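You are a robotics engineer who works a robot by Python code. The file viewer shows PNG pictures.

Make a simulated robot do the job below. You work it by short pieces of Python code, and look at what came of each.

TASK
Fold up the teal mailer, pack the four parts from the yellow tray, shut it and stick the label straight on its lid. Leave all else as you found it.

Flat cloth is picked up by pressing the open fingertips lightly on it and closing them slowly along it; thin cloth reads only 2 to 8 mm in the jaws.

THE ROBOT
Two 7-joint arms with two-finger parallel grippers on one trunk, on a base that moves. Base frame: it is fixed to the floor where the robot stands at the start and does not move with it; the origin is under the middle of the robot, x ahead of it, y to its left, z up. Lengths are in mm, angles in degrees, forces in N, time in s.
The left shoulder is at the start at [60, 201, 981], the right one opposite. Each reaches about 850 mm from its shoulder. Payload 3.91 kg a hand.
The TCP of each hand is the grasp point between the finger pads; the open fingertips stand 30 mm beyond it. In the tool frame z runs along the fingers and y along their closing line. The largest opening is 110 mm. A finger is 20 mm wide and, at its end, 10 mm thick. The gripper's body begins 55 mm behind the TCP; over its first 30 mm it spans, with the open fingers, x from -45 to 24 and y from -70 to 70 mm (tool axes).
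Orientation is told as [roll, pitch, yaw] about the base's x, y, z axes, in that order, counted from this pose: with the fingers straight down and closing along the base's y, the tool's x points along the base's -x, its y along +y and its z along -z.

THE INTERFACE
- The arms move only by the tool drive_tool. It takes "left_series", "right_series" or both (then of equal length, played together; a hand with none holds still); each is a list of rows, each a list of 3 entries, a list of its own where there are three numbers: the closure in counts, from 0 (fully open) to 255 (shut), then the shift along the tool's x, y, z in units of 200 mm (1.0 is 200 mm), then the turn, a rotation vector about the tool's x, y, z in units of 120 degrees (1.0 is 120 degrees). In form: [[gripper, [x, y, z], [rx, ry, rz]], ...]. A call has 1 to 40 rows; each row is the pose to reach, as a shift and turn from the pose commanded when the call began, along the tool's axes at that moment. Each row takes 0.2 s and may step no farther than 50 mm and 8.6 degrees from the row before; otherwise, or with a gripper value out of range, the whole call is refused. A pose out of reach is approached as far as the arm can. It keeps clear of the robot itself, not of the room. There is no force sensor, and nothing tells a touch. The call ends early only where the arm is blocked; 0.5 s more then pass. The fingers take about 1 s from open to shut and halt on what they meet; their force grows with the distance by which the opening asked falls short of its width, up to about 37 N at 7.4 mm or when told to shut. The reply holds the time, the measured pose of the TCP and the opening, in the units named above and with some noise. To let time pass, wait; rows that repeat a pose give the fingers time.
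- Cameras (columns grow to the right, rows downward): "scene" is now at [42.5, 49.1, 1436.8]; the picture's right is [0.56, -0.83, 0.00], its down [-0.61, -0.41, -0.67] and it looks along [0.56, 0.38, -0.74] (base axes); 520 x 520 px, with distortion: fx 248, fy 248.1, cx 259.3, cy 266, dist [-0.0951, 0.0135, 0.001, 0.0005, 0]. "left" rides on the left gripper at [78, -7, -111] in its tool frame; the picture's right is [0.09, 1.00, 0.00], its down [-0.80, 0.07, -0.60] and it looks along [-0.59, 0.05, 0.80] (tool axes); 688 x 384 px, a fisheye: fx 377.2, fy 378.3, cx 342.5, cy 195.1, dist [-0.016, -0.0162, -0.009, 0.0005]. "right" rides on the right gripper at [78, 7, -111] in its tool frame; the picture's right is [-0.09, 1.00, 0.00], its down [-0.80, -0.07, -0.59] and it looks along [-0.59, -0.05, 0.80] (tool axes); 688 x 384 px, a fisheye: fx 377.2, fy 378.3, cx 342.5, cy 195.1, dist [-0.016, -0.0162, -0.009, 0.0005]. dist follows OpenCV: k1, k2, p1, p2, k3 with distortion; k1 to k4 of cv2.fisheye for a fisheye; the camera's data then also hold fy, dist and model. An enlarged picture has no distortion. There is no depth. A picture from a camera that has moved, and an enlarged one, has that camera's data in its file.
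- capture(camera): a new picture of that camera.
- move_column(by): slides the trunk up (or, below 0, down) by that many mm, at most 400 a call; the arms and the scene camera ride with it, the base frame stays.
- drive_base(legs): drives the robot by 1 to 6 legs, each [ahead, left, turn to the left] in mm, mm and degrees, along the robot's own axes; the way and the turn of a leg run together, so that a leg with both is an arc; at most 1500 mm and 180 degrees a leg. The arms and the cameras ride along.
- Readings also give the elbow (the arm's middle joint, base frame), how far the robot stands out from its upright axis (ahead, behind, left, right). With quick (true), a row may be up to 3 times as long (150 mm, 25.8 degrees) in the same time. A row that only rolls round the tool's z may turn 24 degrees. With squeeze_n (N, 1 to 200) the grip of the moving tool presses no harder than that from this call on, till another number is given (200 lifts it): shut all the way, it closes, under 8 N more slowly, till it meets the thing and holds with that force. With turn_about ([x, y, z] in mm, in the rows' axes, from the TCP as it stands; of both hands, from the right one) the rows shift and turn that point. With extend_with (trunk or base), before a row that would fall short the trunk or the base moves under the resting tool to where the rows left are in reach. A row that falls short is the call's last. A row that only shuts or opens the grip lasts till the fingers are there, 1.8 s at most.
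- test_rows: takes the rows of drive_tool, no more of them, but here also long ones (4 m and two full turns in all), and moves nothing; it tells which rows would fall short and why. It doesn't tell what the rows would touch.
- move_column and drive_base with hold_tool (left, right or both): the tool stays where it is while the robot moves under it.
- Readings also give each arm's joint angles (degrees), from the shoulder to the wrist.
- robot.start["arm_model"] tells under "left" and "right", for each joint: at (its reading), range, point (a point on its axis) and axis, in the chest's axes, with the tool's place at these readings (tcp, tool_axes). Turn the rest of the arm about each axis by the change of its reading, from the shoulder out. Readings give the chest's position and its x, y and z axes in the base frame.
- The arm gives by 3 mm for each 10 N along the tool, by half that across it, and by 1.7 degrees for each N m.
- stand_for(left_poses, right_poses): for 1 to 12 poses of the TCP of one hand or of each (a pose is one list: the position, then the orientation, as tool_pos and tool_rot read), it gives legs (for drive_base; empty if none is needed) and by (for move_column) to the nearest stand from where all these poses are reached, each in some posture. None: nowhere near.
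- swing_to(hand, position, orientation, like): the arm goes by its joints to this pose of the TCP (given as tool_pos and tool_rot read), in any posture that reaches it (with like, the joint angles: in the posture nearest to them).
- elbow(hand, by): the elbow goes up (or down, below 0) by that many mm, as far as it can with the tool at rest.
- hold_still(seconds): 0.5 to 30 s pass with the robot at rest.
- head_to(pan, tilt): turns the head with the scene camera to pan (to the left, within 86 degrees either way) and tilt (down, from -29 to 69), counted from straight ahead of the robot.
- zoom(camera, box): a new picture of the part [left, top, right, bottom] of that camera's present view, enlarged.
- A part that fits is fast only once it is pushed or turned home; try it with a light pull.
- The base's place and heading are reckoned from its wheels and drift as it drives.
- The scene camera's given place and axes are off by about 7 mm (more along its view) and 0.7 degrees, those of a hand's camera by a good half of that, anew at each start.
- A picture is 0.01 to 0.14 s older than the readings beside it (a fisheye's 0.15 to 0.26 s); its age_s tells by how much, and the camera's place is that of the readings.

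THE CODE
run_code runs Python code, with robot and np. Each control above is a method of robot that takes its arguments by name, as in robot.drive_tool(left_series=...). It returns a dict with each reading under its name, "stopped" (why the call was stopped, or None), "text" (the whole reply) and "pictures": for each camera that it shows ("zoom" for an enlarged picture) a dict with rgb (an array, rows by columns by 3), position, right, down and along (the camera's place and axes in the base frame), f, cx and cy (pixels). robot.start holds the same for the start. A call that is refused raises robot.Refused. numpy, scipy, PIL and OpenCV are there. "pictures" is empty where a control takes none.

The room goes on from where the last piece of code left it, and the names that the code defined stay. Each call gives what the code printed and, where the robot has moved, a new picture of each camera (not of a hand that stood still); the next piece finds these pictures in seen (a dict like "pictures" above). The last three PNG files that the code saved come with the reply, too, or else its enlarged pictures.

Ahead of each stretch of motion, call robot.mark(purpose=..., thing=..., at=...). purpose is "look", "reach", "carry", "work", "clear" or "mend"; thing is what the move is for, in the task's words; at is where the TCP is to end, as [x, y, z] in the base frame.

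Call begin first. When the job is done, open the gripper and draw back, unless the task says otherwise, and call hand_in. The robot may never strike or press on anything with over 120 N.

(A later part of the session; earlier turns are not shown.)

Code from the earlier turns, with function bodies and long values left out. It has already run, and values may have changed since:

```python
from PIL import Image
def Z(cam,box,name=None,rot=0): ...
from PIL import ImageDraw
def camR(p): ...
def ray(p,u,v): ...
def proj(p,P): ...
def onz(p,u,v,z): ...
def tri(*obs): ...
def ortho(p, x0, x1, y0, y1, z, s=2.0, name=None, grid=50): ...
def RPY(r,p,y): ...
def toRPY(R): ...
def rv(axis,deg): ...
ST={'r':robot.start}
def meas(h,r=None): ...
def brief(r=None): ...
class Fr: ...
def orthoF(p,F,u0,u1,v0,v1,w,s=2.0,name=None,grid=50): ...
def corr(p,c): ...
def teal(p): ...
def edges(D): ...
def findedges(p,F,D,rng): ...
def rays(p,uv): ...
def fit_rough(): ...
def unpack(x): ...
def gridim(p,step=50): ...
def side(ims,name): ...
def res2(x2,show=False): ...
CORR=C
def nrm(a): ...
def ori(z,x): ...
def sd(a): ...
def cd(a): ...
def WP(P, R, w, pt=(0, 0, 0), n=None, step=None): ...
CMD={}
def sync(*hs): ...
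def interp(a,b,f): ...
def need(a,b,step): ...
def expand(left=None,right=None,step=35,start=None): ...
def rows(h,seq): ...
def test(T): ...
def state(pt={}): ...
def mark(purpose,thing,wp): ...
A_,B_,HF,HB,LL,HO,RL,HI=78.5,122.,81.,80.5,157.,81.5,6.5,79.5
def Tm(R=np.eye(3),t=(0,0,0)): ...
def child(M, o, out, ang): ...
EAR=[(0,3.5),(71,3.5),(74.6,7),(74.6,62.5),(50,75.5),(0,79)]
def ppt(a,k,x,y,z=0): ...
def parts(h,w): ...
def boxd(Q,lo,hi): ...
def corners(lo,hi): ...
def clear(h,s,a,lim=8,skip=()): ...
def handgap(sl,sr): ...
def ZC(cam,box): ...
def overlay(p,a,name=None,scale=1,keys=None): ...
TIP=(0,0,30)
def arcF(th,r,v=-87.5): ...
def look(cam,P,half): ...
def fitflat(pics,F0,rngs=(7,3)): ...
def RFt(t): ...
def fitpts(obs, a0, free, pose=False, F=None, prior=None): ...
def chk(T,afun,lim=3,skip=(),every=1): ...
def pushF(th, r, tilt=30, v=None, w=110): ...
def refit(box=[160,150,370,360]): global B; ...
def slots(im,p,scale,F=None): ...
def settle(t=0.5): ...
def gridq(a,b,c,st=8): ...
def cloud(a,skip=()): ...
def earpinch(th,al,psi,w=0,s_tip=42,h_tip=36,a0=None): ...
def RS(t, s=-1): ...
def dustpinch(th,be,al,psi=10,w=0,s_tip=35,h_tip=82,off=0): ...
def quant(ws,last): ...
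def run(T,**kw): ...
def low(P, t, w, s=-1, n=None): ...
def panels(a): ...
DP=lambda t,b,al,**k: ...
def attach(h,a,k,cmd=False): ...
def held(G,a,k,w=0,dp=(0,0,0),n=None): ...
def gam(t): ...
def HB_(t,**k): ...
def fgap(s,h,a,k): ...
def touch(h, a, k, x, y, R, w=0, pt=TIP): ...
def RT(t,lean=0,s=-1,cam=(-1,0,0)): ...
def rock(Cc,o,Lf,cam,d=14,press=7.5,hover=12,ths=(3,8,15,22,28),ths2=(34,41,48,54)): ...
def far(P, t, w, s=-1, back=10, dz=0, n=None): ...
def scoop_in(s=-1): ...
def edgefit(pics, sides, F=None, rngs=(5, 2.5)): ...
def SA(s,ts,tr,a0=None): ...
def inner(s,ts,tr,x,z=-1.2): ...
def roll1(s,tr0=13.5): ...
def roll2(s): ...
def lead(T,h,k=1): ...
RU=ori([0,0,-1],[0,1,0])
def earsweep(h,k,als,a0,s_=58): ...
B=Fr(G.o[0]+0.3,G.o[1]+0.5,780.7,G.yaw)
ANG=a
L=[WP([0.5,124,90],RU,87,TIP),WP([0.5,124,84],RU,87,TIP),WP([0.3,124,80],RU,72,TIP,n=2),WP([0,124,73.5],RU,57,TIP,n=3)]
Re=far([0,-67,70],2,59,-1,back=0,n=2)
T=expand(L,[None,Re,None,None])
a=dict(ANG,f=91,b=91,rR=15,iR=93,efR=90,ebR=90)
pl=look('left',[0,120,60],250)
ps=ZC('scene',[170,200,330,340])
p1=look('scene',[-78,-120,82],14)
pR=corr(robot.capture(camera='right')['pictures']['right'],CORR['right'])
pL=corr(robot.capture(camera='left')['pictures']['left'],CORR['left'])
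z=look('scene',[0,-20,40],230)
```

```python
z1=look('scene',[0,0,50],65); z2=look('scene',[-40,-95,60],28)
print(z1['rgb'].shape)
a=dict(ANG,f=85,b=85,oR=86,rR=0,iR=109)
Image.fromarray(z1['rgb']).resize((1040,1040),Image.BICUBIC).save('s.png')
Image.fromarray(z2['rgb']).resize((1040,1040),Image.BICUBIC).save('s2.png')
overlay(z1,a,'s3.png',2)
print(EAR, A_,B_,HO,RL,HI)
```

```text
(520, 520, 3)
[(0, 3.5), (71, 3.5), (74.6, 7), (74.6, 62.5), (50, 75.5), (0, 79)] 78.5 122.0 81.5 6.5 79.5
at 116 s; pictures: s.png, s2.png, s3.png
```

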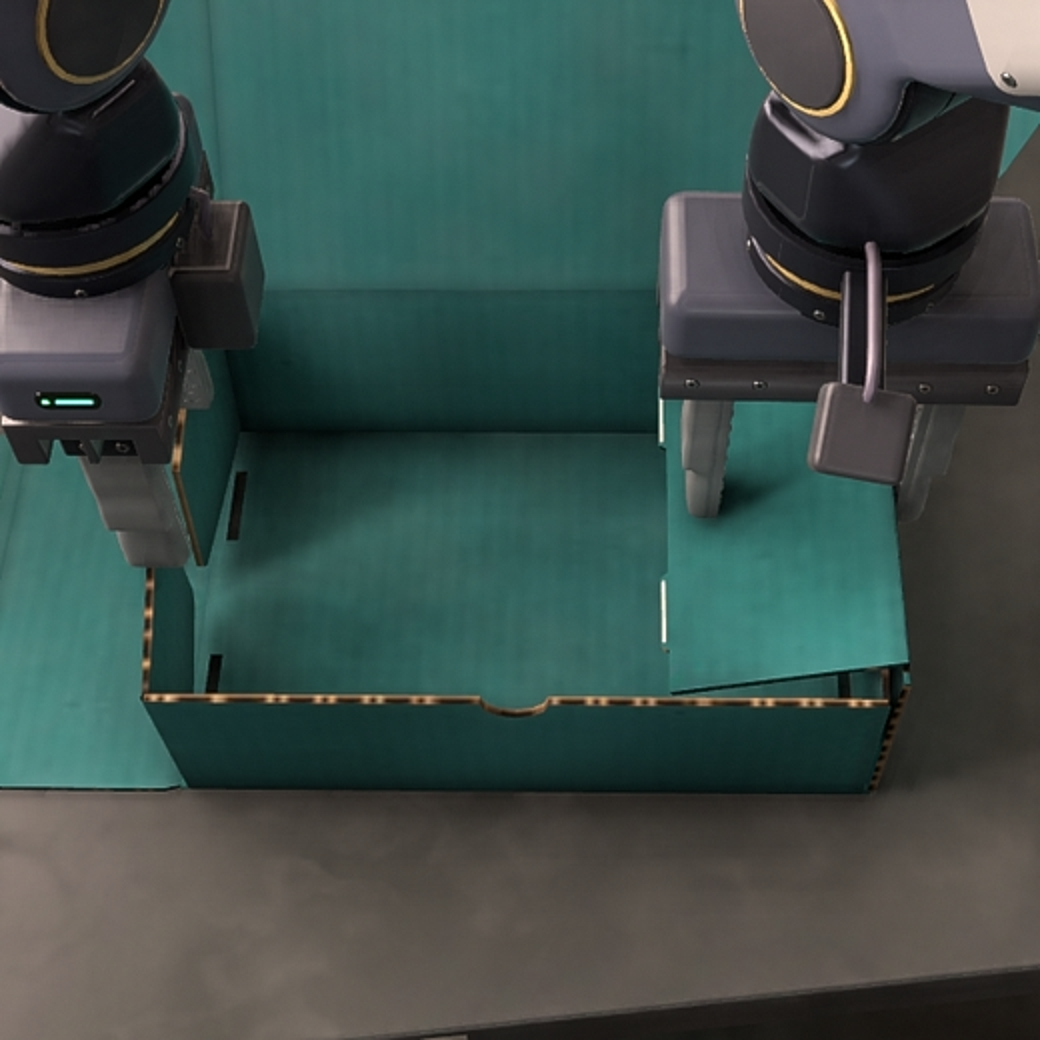

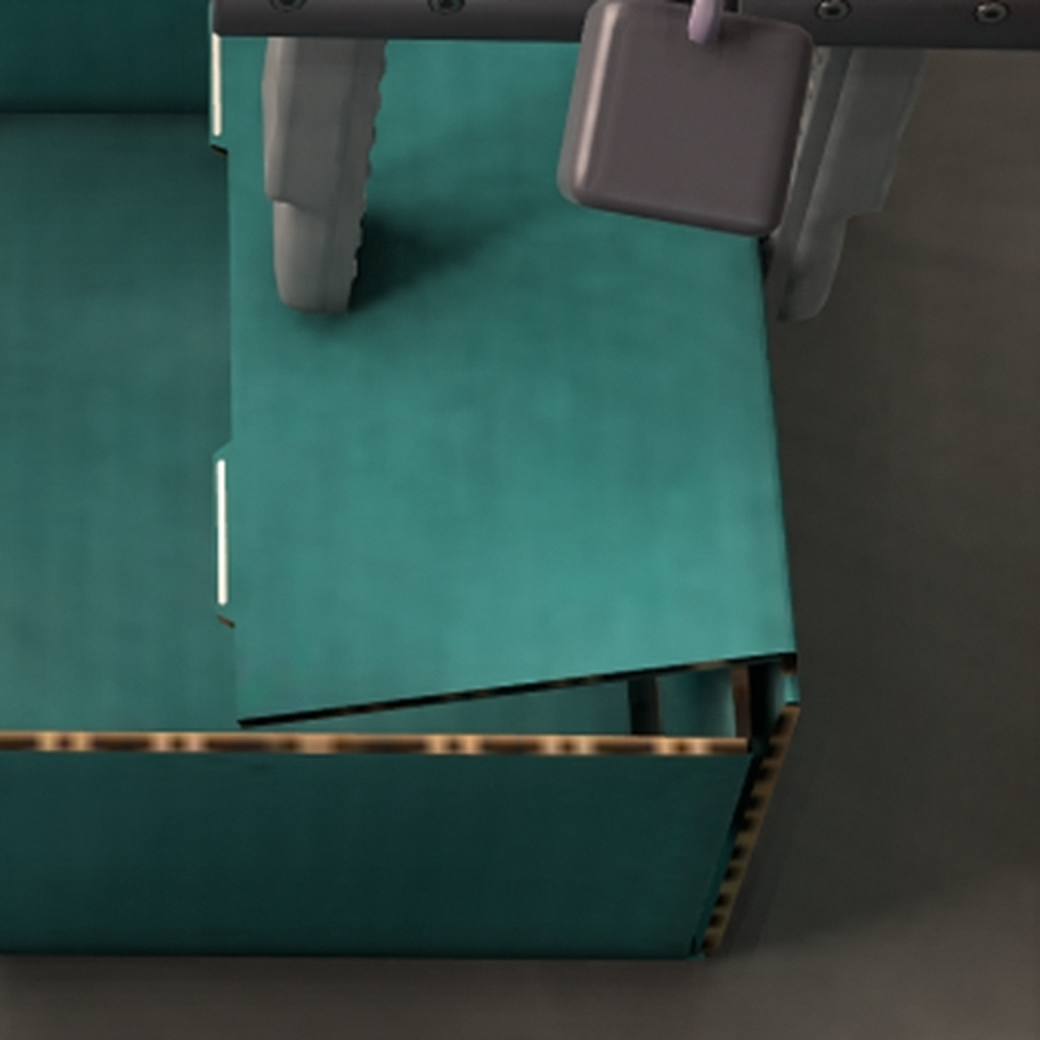

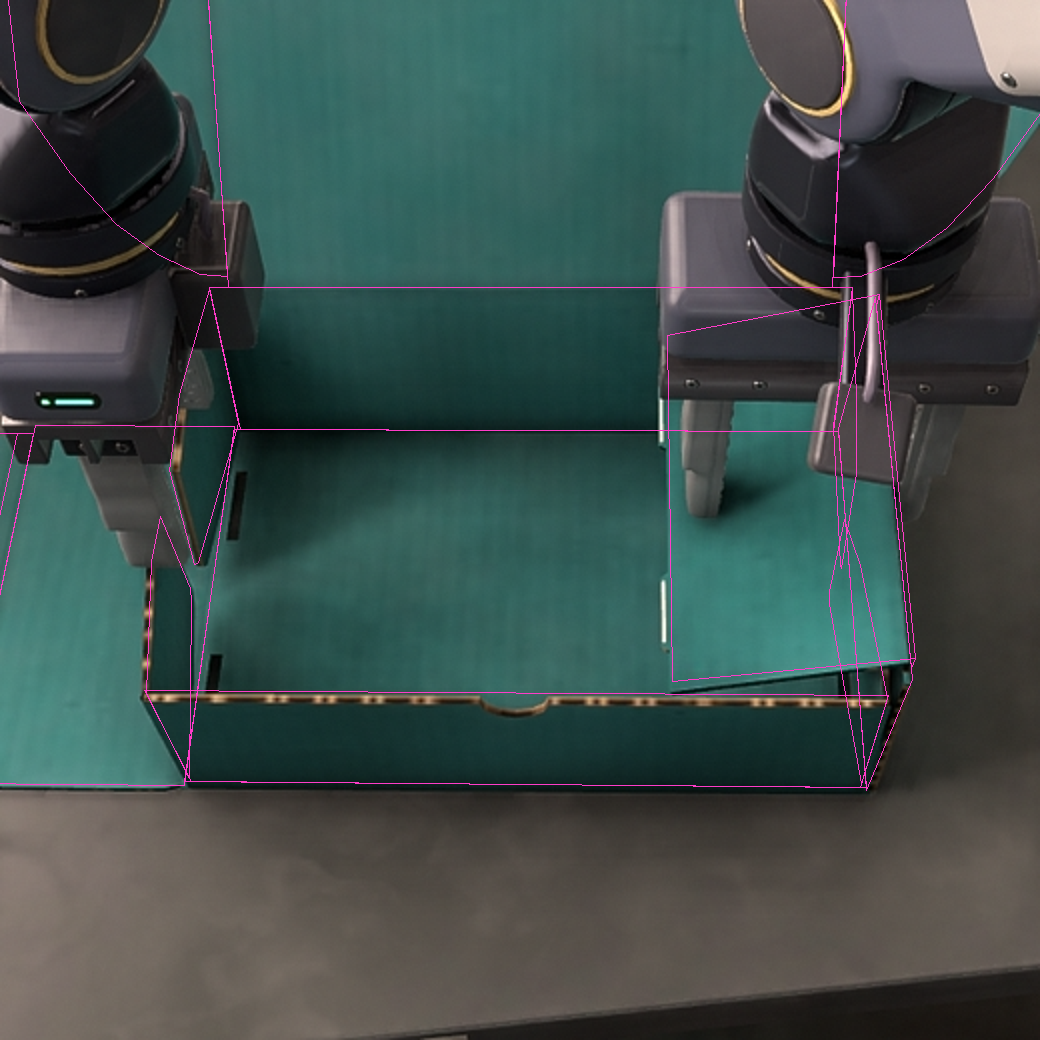

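```python
c=CMD['left']; print(B.l(c['p']+c['R']@c['pt']),c['w'],c['pt'])
P0=B.l(c['p']+c['R']@np.array(TIP,float))
W=[WP(P0+[0,0,0],RU,50,TIP,n=1),WP(P0+[0,0,-1.5],RU,43,TIP,n=1),WP(P0+[0,0,-4],RU,43,TIP,n=2)]
T=expand(left=W)
mark('work','teal mailer: draw front and back walls upright',W[-1])
run(T); settle(); state()
z1=look('scene',[0,0,50],65); z2=look('scene',[-40,-95,60],28)
pL=corr(robot.capture(camera='left')['pictures']['left'],CORR['left'])
a=dict(ANG,f=89,b=89,oR=88,rR=5,iR=104)
overlay(z1,a,'s.png',2)
Image.fromarray(z2['rgb']).resize((1040,1040),Image.BICUBIC).save('s2.png')
overlay(pL,a,'l.png',2,keys=['efL','ebL','f','b'])
```

```text
[ -0.  124.   73.5] 57.0 [ 0.  0. 30.]
t 117.8 stopped None chest z 982.4
  left pt [  0.4 122.9  75.6] err [ 0.4 -1.   6.1] rot err [-0.1 -0.1 -0.2] w 42.0 q [  4.  29.  22. 106. -35.  58. -54.]
  right pt [ -0.6 -66.4  70.6] err [-0.5  0.6  0.6] rot err [ 0.  -0.1  0.2] w 59.3 q [-24.  34.  -2. 103. -20.  52.  37.]
at 118 s; pictures: scene, left, s.png, s2.png, l.png
```

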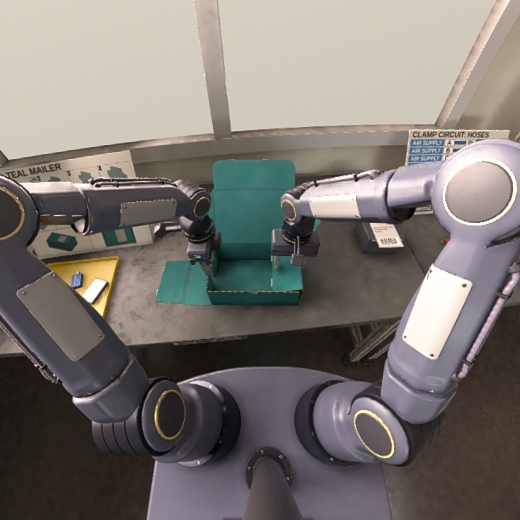

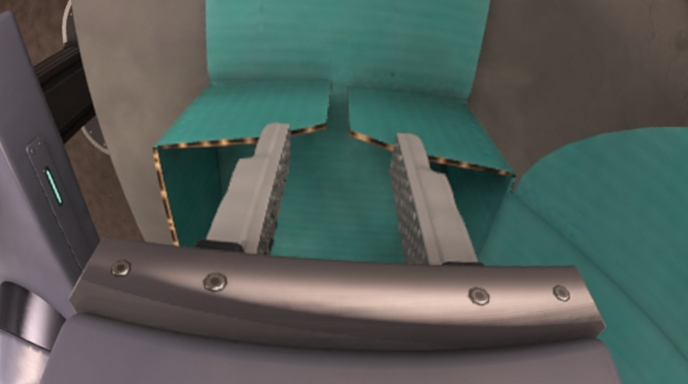

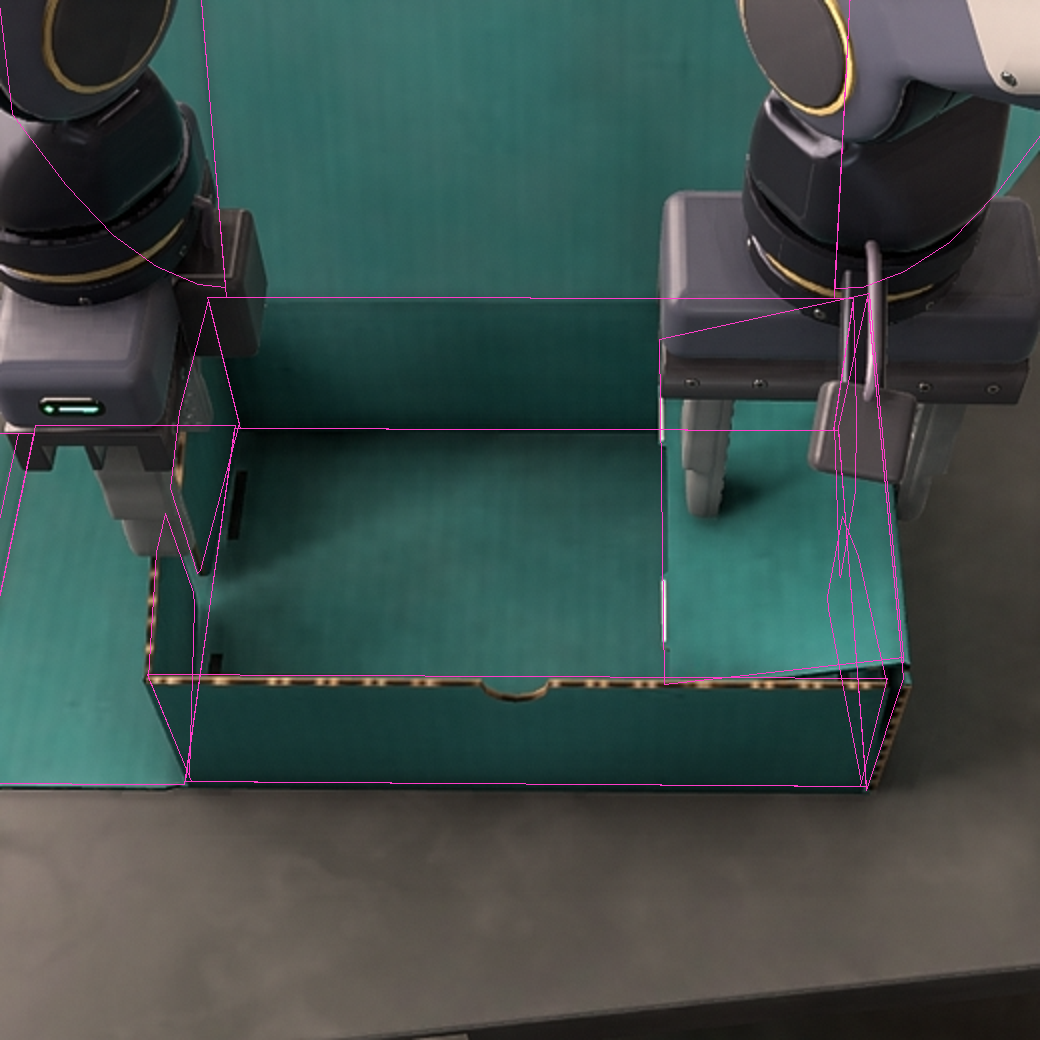

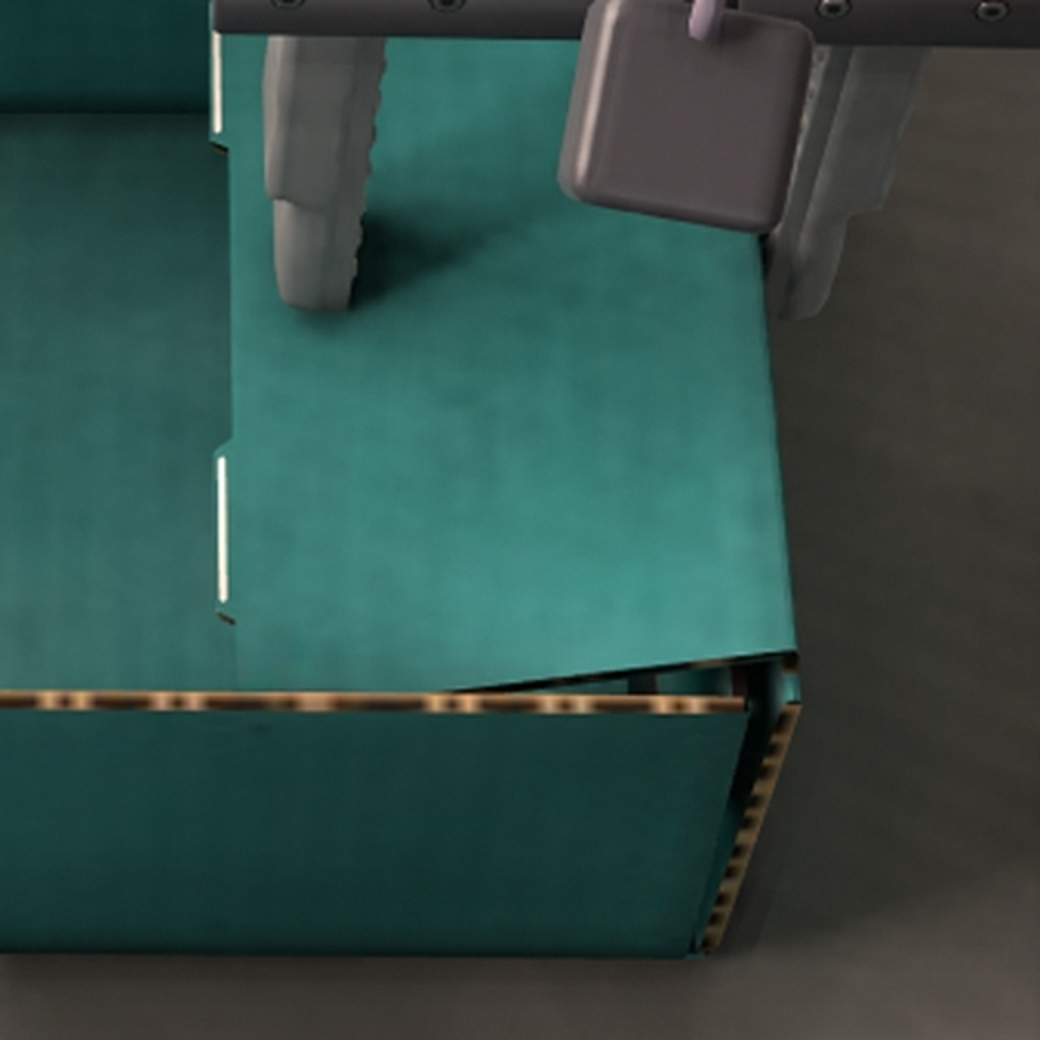

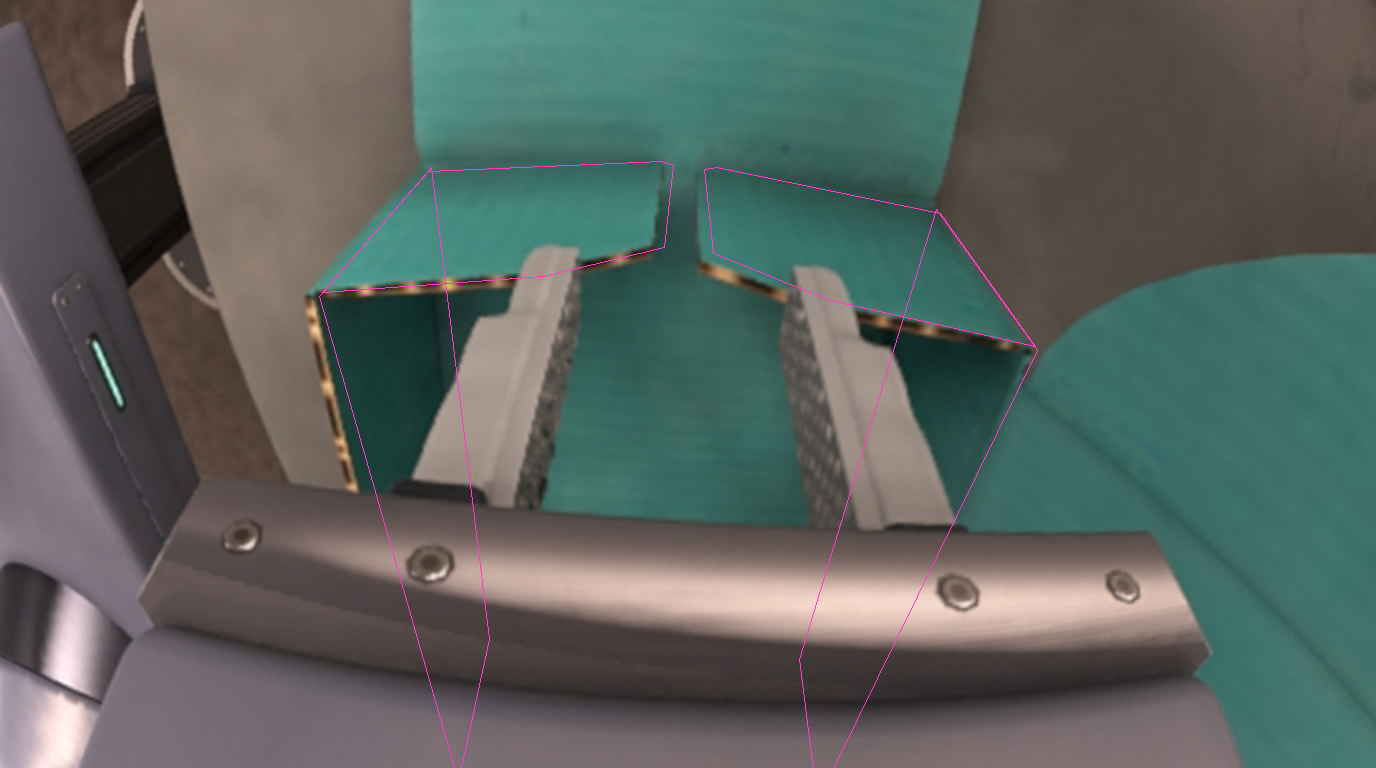

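```python
pR=corr(robot.capture(camera='right')['pictures']['right'],CORR['right'])
a=dict(ANG,f=89,b=89,oR=87.5,rR=5,iR=104)
im=overlay(pR,a,None,2,keys=['iR','base','efL','ebL']); slots(im,pR,2)
d=ImageDraw.Draw(im); p,R=meas('right'); w=ST['r']['right_width']
for s in(1,-1):
    Q=np.array([[x,s*w/2,z] for x,z in((10,-30),(10,30),(-10,30),(-10,-30))])@R.T+p
    d.line([tuple(q) for q in (proj(pR,Q)+.5)*2-.5],fill='red')
im.save('r.png')
z3=look('scene',[0,0,0],60)
im=overlay(z3,a,None,2,keys=['base']); slots(im,z3,2); im.save('s.png')
```

```text
at 118 s; pictures: r.png, s.png
```

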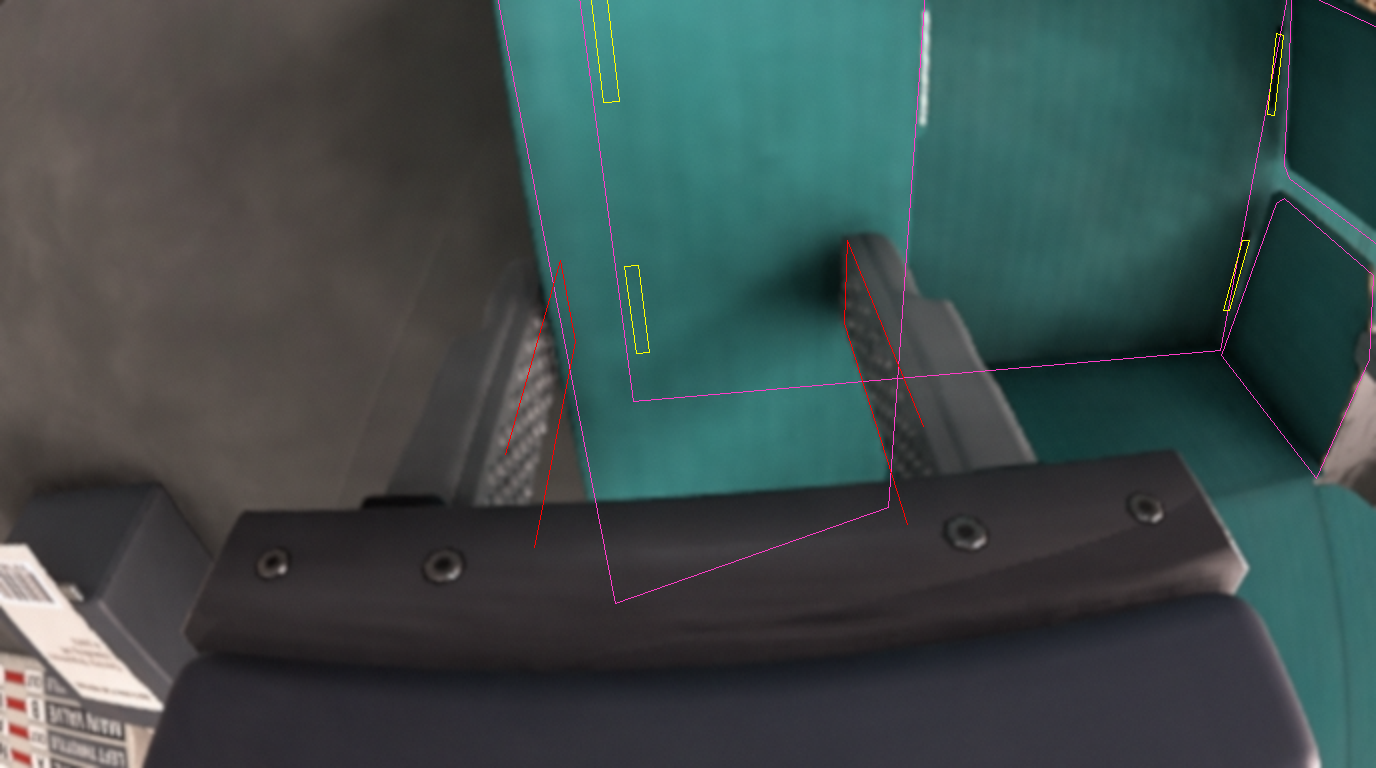

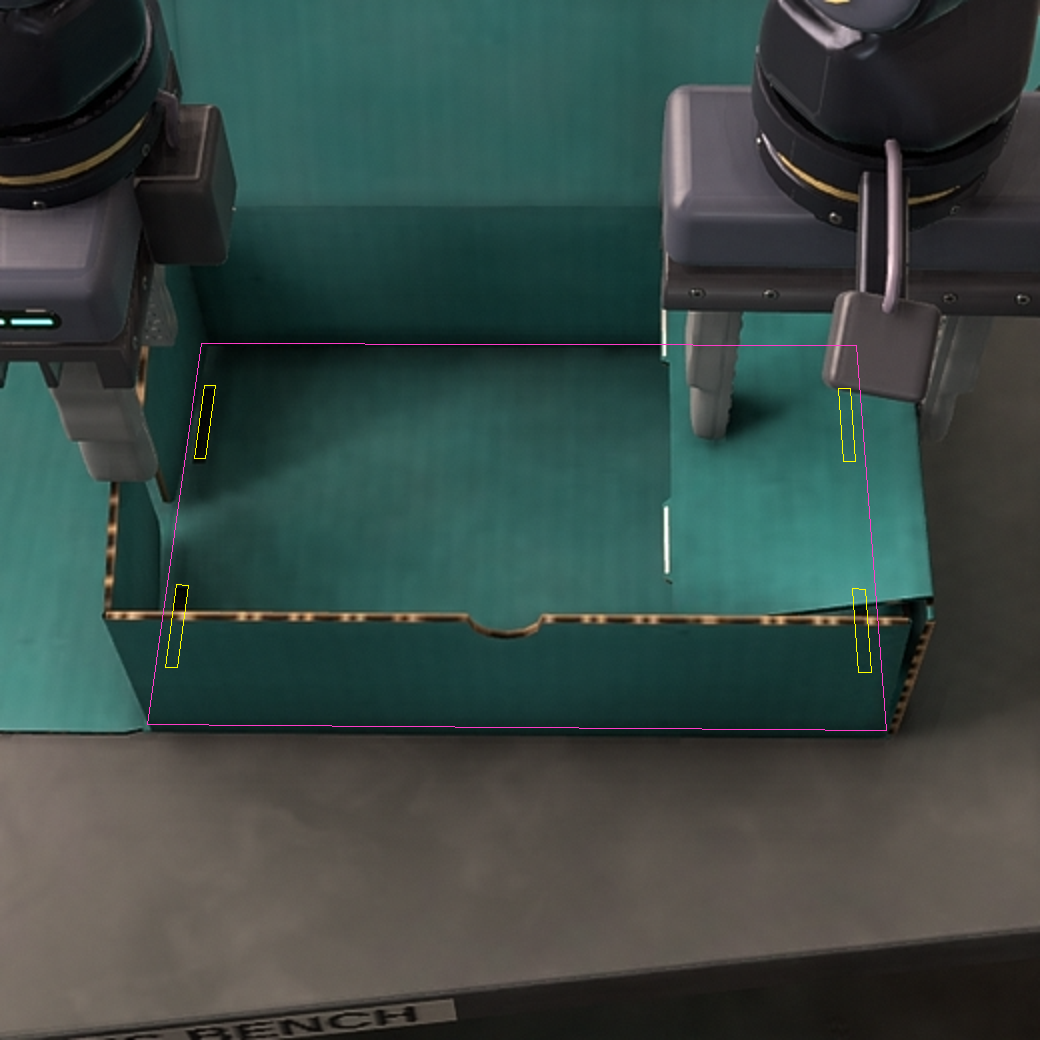

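```python
B=Fr(*B.w([-1.0,0,0]),B.yaw)
def rollwp(s,th,phi,lean,u,x=63,vo=122.3,n=2,dz=0,wmin=0):
    Hv,Hw=-122+6.5*sd(phi),82.9+6.5*cd(phi)
    v=Hv+x*cd(th)+1.2*sd(th)-1.5; wz=Hw-x*sd(th)+1.2*cd(th)+dz
    op=max(v+vo,wmin)
    return WP([u,-s*(op-vo),wz],RT(0,lean,s),op,(8,-s*op/2,30),n=n)
s=-1
Wr1=[rollwp(s,25,5,1,-7,n=2),rollwp(s,37,5,4,-6),rollwp(s,49,5,8,-4),rollwp(s,60,8,12,-2)]
Wr2=[rollwp(s,70,18,15,0),rollwp(s,80,32,18,2),rollwp(s,88,44,20,3)]
for w in Wr1+Wr2: print(B.l(w['p']+w['R']@w['pt']),round(w['w'],1))
T=expand(right=Wr1+Wr2); test(T)
a=dict(ANG,f=89,b=89,oR=90,rR=45,iR=135)
chk(T,a,5,skip=('oR','rR','iR','efR','ebR'))
print(min(handgap(CMD['left'],b) for b in T['right']))
T=lead(expand(right=Wr1),'right',1)
mark('work','teal mailer: roll right inner wall down',Wr2[-1])
run(T); settle(); state()
z1=look('scene',[0,0,50],65); z2=look('scene',[-40,-95,60],28)
Image.fromarray(z1['rgb']).resize((1040,1040),Image.BICUBIC).save('s.png')
Image.fromarray(z2['rgb']).resize((1040,1040),Image.BICUBIC).save('s2.png')
```

```text
[ -7.  -65.3  63.8] 57.0
[ -6.  -71.9  52.4] 50.4
[ -4.  -80.7  42.6] 41.6
[ -2.  -90.1  35.4] 32.2
[  0.  -98.8  30.3] 23.5
[   2.  -107.9   26.6] 14.4
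[   3.  -115.6   24.7] 6.7
test: 14 rows; every row is in reach
(107.8, 'body', 'body')
t 121.7 stopped None chest z 982.3
  left pt [  2.8 122.7  76.6] err [ 1.8 -1.2  7.1] rot err [-0.2 -0.1 -0.2] w 42.3 q [  4.  29.  22. 105. -35.  58. -54.]
  right pt [ -3.7 -88.7  35.8] err [-1.6  1.2  0.3] rot err [ 0.3  0.3 -0.1] w 32.3 q [-31.  34. -10. 114. -32.  34.  49.]
at 122 s; pictures: scene, right, s.png, s2.png
```

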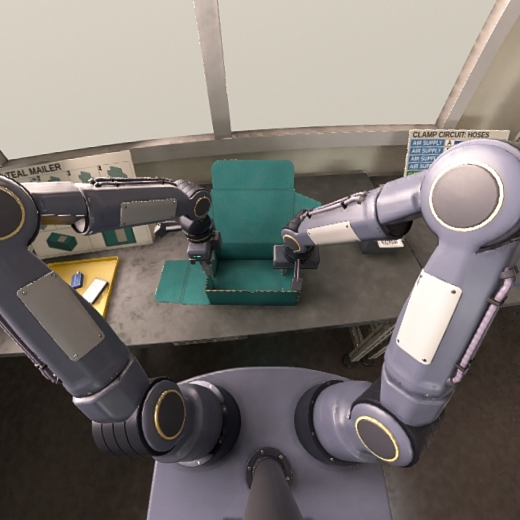

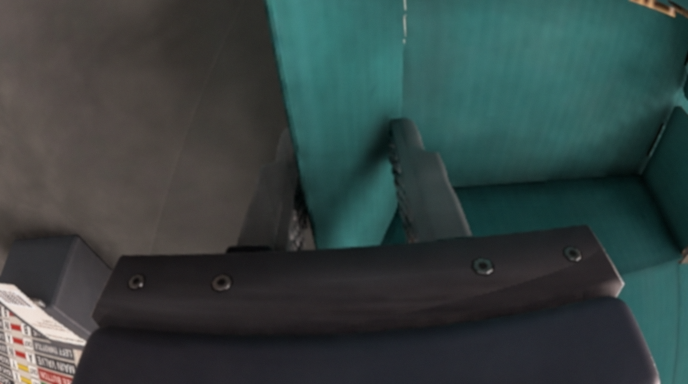

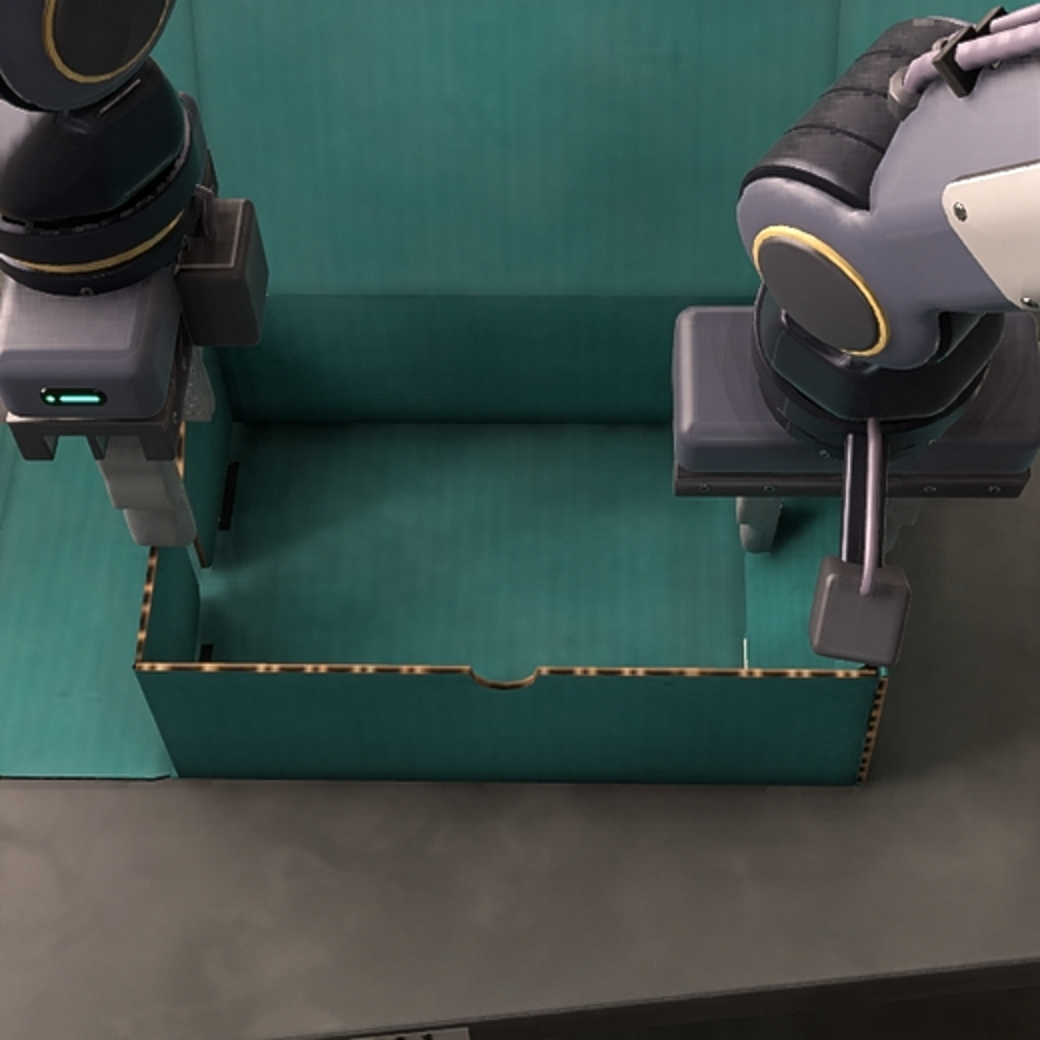

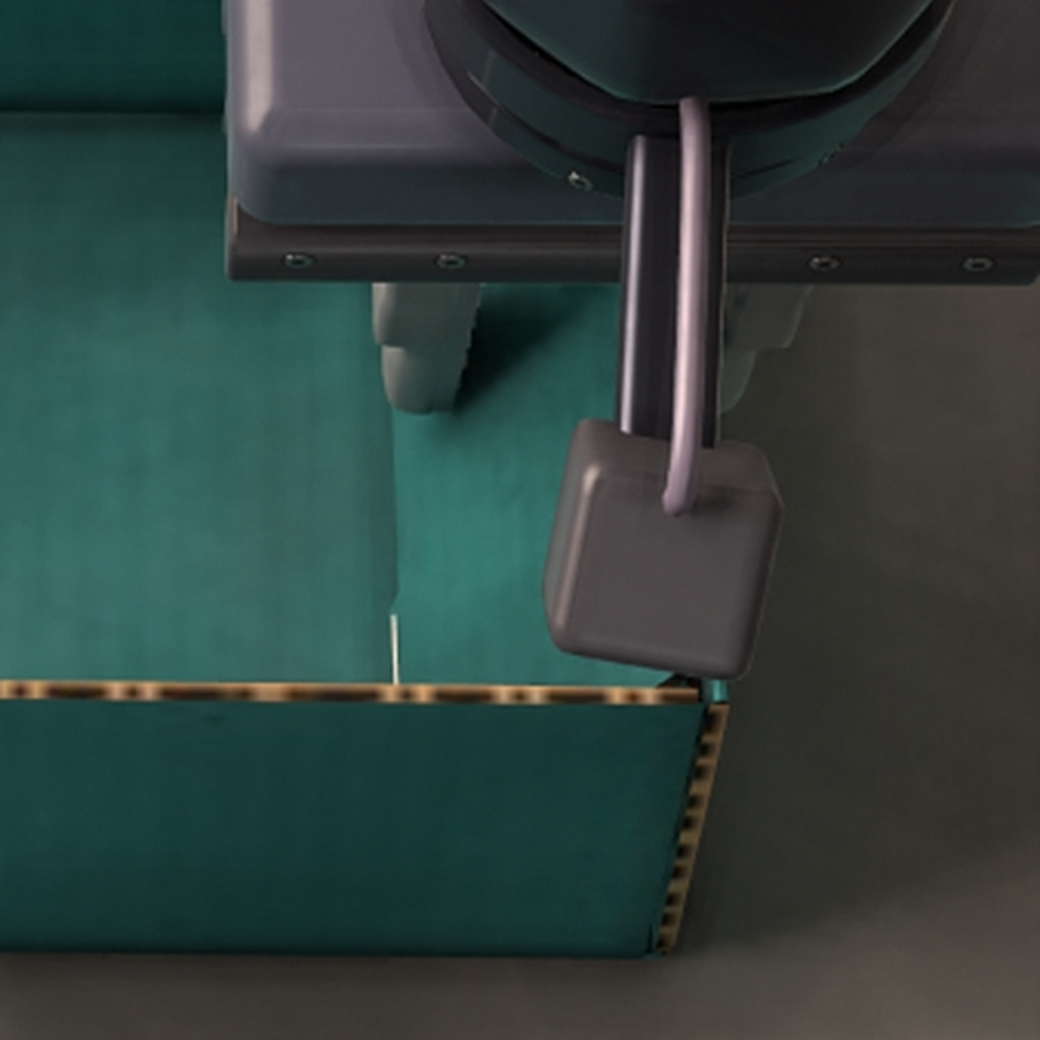

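```python
def h2(u,v): return ((u+.5)/2-.5,(v+.5)/2-.5)
a=dict(ANG,f=89,b=89,oR=90,rR=8,iR=142)
obs=[(z1,h2(137,665),'f',(HF,-119.7,0)),(z1,h2(878,673),'f',(HF,119.7,0)),(z1,h2(233,461),'base',(58,116.3,1.2)),(z1,h2(226,530),'base',(26,116.3,1.2)),(z1,h2(207,644),'base',(-26,116.3,1.2)),(z1,h2(175,778),'f',(0,-119.7,-1.2)),(z1,h2(859,783),'f',(0,119.7,-1.2)),(z1,h2(885,678),'oR',(HO,-80,0))]
print([ppt(a,k,*q).round(0) for _,_,k,q in obs])
a2,G=fitpts(obs,a,['f','oR'],pose=True)
Bold=B; B=G
pR=corr(robot.capture(camera='right')['pictures']['right'],CORR['right'])
pL=corr(robot.capture(camera='left')['pictures']['left'],CORR['left'])
a2.update(efL=90,ebL=90)
im=overlay(pR,a2,None,2,keys=['iR','base','efL','ebL']); slots(im,pR,2); im.save('r.png')
im=overlay(z1,a2,None,2); slots(im,z1,2); im.save('s.png')
overlay(pL,a2,'l.png',2,keys=['efL','ebL','f','b','oL'])
state()
```

```text
[array([-80., 120.,  82.]), array([ -80., -120.,   82.]), array([ 58., 116.,   3.]), array([ 26., 116.,   3.]), array([-26., 116.,   3.]), array([-80., 120.,   1.]), array([ -80., -120.,    1.]), array([ -80., -122.,   83.])]
{'f': 89.7, 'oR': 89.7} pose [ 0.2  3.5 -0.2] res [-0.2  0.1 -0.6 -0.1  0.7  0.3 -0.4 -0.4  0.5  0.6  2.2 -0.1 -3.   0.8  0.  -1.1]
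t 121.7 stopped None chest z 982.3
  left pt [  2.2 119.2  76.6] err [ 1.8 -1.2  7.1] rot err [-0.2 -0.1 -0.2] w 42.3 q [  4.  29.  22. 105. -35.  58. -54.]
  right pt [ -3.6 -92.2  35.8] err [-1.6  1.2  0.3] rot err [ 0.3  0.3 -0.1] w 32.3 q [-31.  34. -10. 114. -32.  34.  49.]
at 122 s; pictures: r.png, s.png, l.png
```

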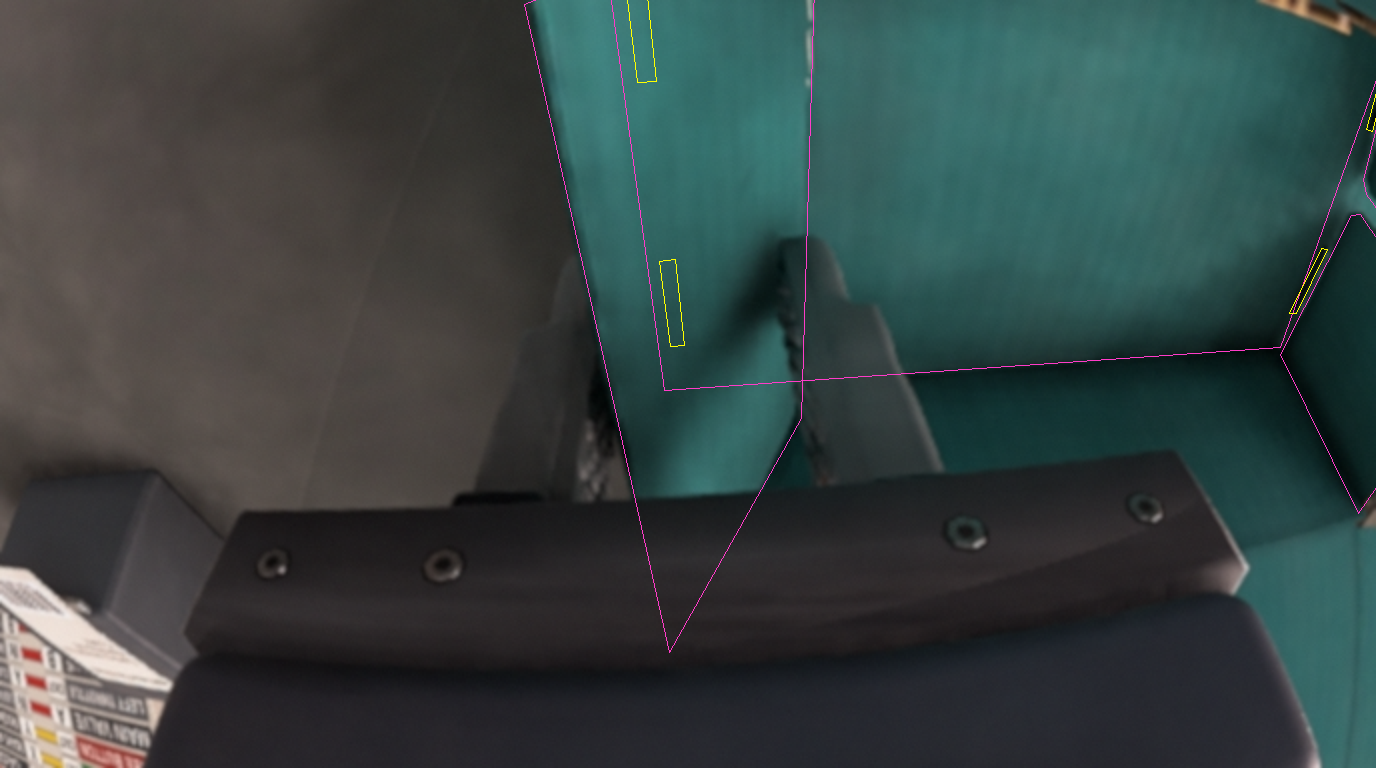

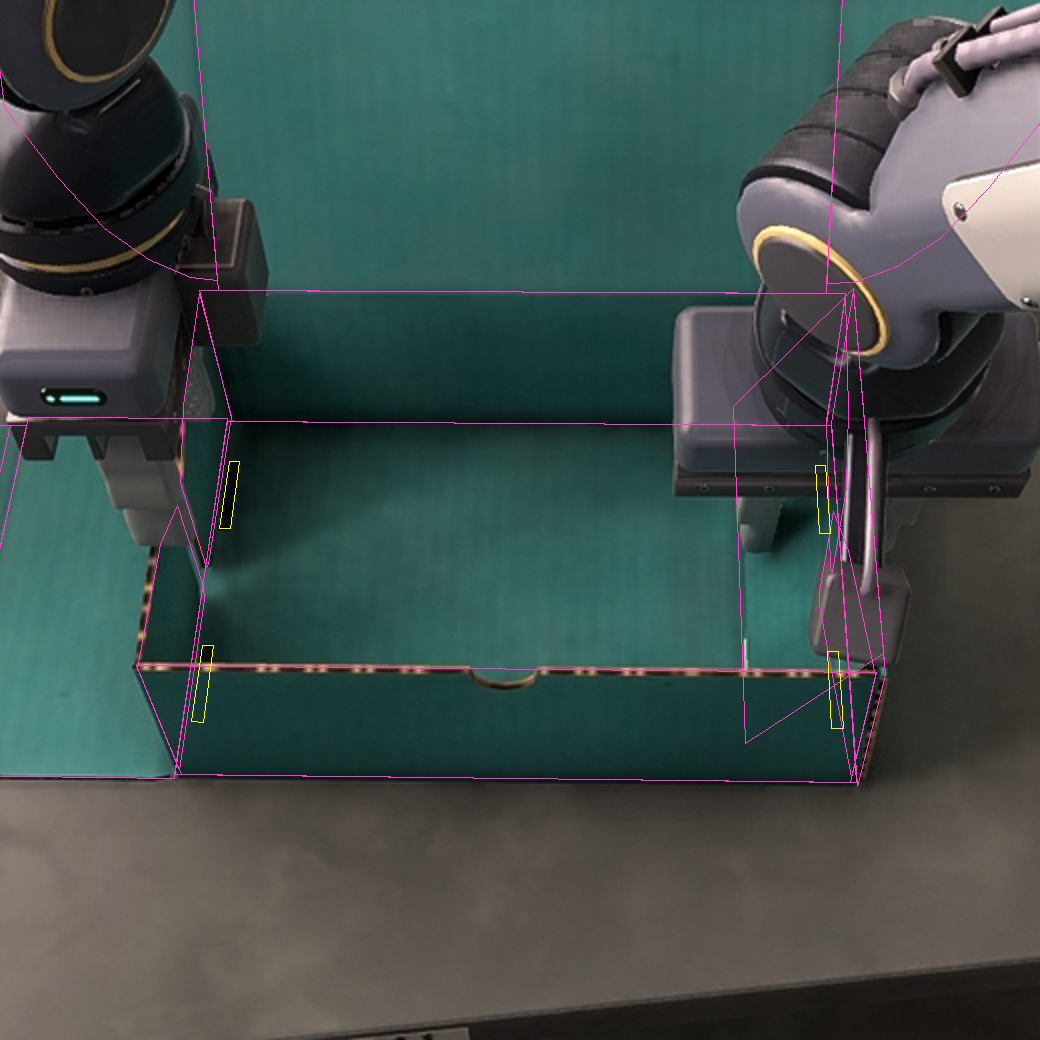

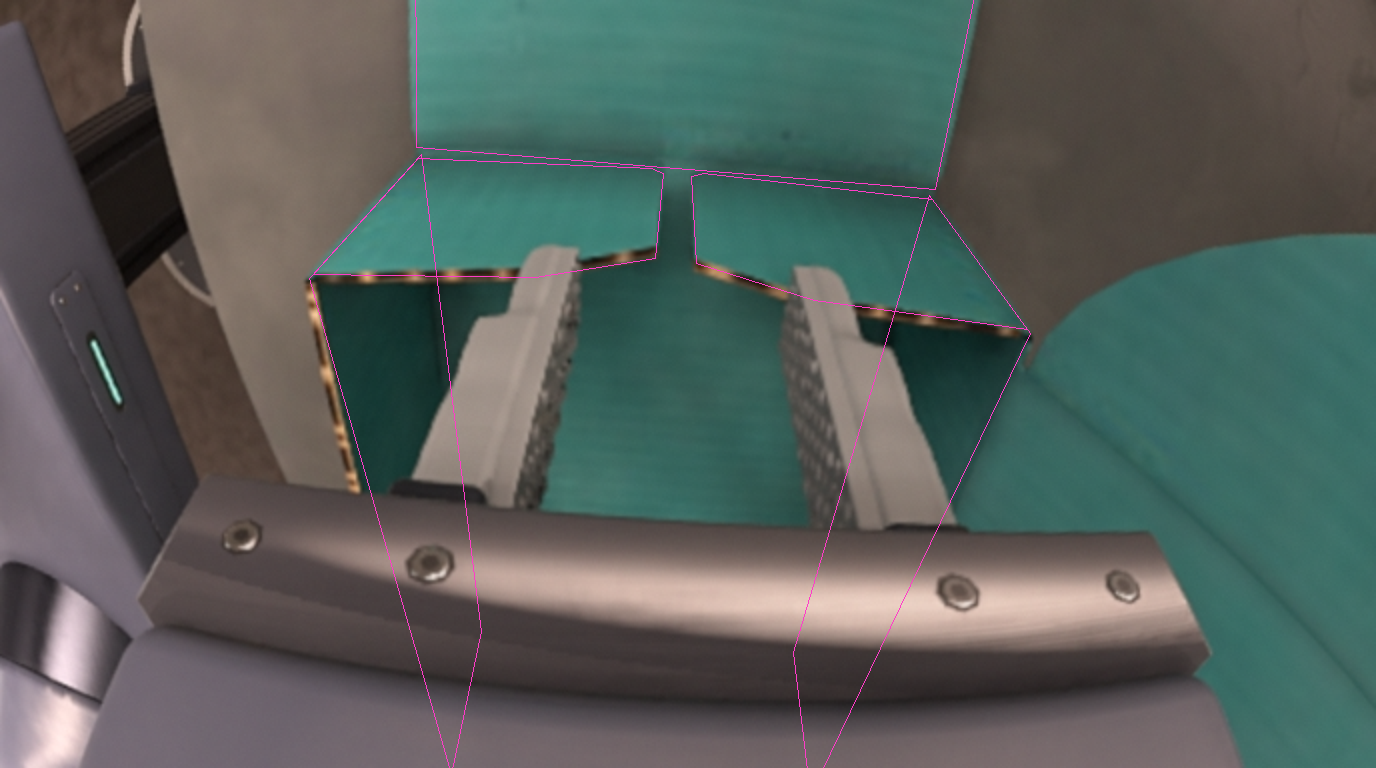

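```python
ANG.update(a2)
Wr2=[rollwp(s,70,18,15,-1,vo=123.5),rollwp(s,80,32,18,0,vo=123),WP([1,-119.6,23.5],RT(0,20,s),5,(8,0,30),n=2),WP([1,-119.6,22.5],RT(0,20,s),5,(8,0,30),n=2)]
T=expand(right=Wr2)
mark('work','teal mailer: press right inner wall out against the ears',Wr2[-1])
run(T); settle(); state()
z1=look('scene',[0,0,50],65); z2=look('scene',[-40,-95,60],28)
Image.fromarray(z1['rgb']).resize((1040,1040),Image.BICUBIC).save('s.png')
Image.fromarray(z2['rgb']).resize((1040,1040),Image.BICUBIC).save('s2.png')
pR=corr(robot.capture(camera='right')['pictures']['right'],CORR['right'])
a=dict(ANG,oR=90,rR=45,iR=135)
im=overlay(pR,a,None,2,keys=['iR','base','efL','ebL']); slots(im,pR,2); im.save('r.png')
print(ST['r']['text'])
```

```text
t 124.1 stopped None chest z 982.3
  left pt [  2.2 119.3  76.6] err [ 1.8 -1.1  7.1] rot err [-0.2 -0.2 -0.2] w 42.3 q [  4.  29.  22. 105. -36.  58. -54.]
  right pt [  -1.4 -120.2   28.7] err [-2.3 -0.6  6.2] rot err [ 0.   0.1 -0. ] w 8.5 q [-40.  34. -21. 120. -43.  22.  61.]
clock: 124.1
left_tool_pos: [520.3, 597.4, 887.3]
left_tool_rot: [0.2, -0.2, -87.0]
left_width: 42.3
left_joint angles: [4.5, 29.2, 21.9, 105.2, -35.5, 58.4, -53.9]
left_elbow: [295.5, 744.3, 1251.6]
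right_tool_pos: [526.8, 357.8, 840.3]
right_tool_rot: [0.0, -19.9, 3.0]
right_width: 8.5
right_joint angles: [-40.2, 33.9, -20.6, 120.5, -43.1, 21.9, 61.1]
right_elbow: [313.8, 245.0, 1285.0]
trunk travel left (down, up): [-426.0, 164.0]
robot x, y, heading: [95.3, 414.8, 4.1]
stands out: [493.0, 287.0, 388.0, 298.0]
chest position: [94.3, 413.9, 982.3]
chest axes: [[0.9974, 0.0718, 0.0], [-0.0718, 0.9974, -0.0003], [0.0, 0.0003, 1.0]]
head pan, tilt: [0.1, 55.0]
at 124 s; pictures: scene, right, s.png, s2.png, r.png
```

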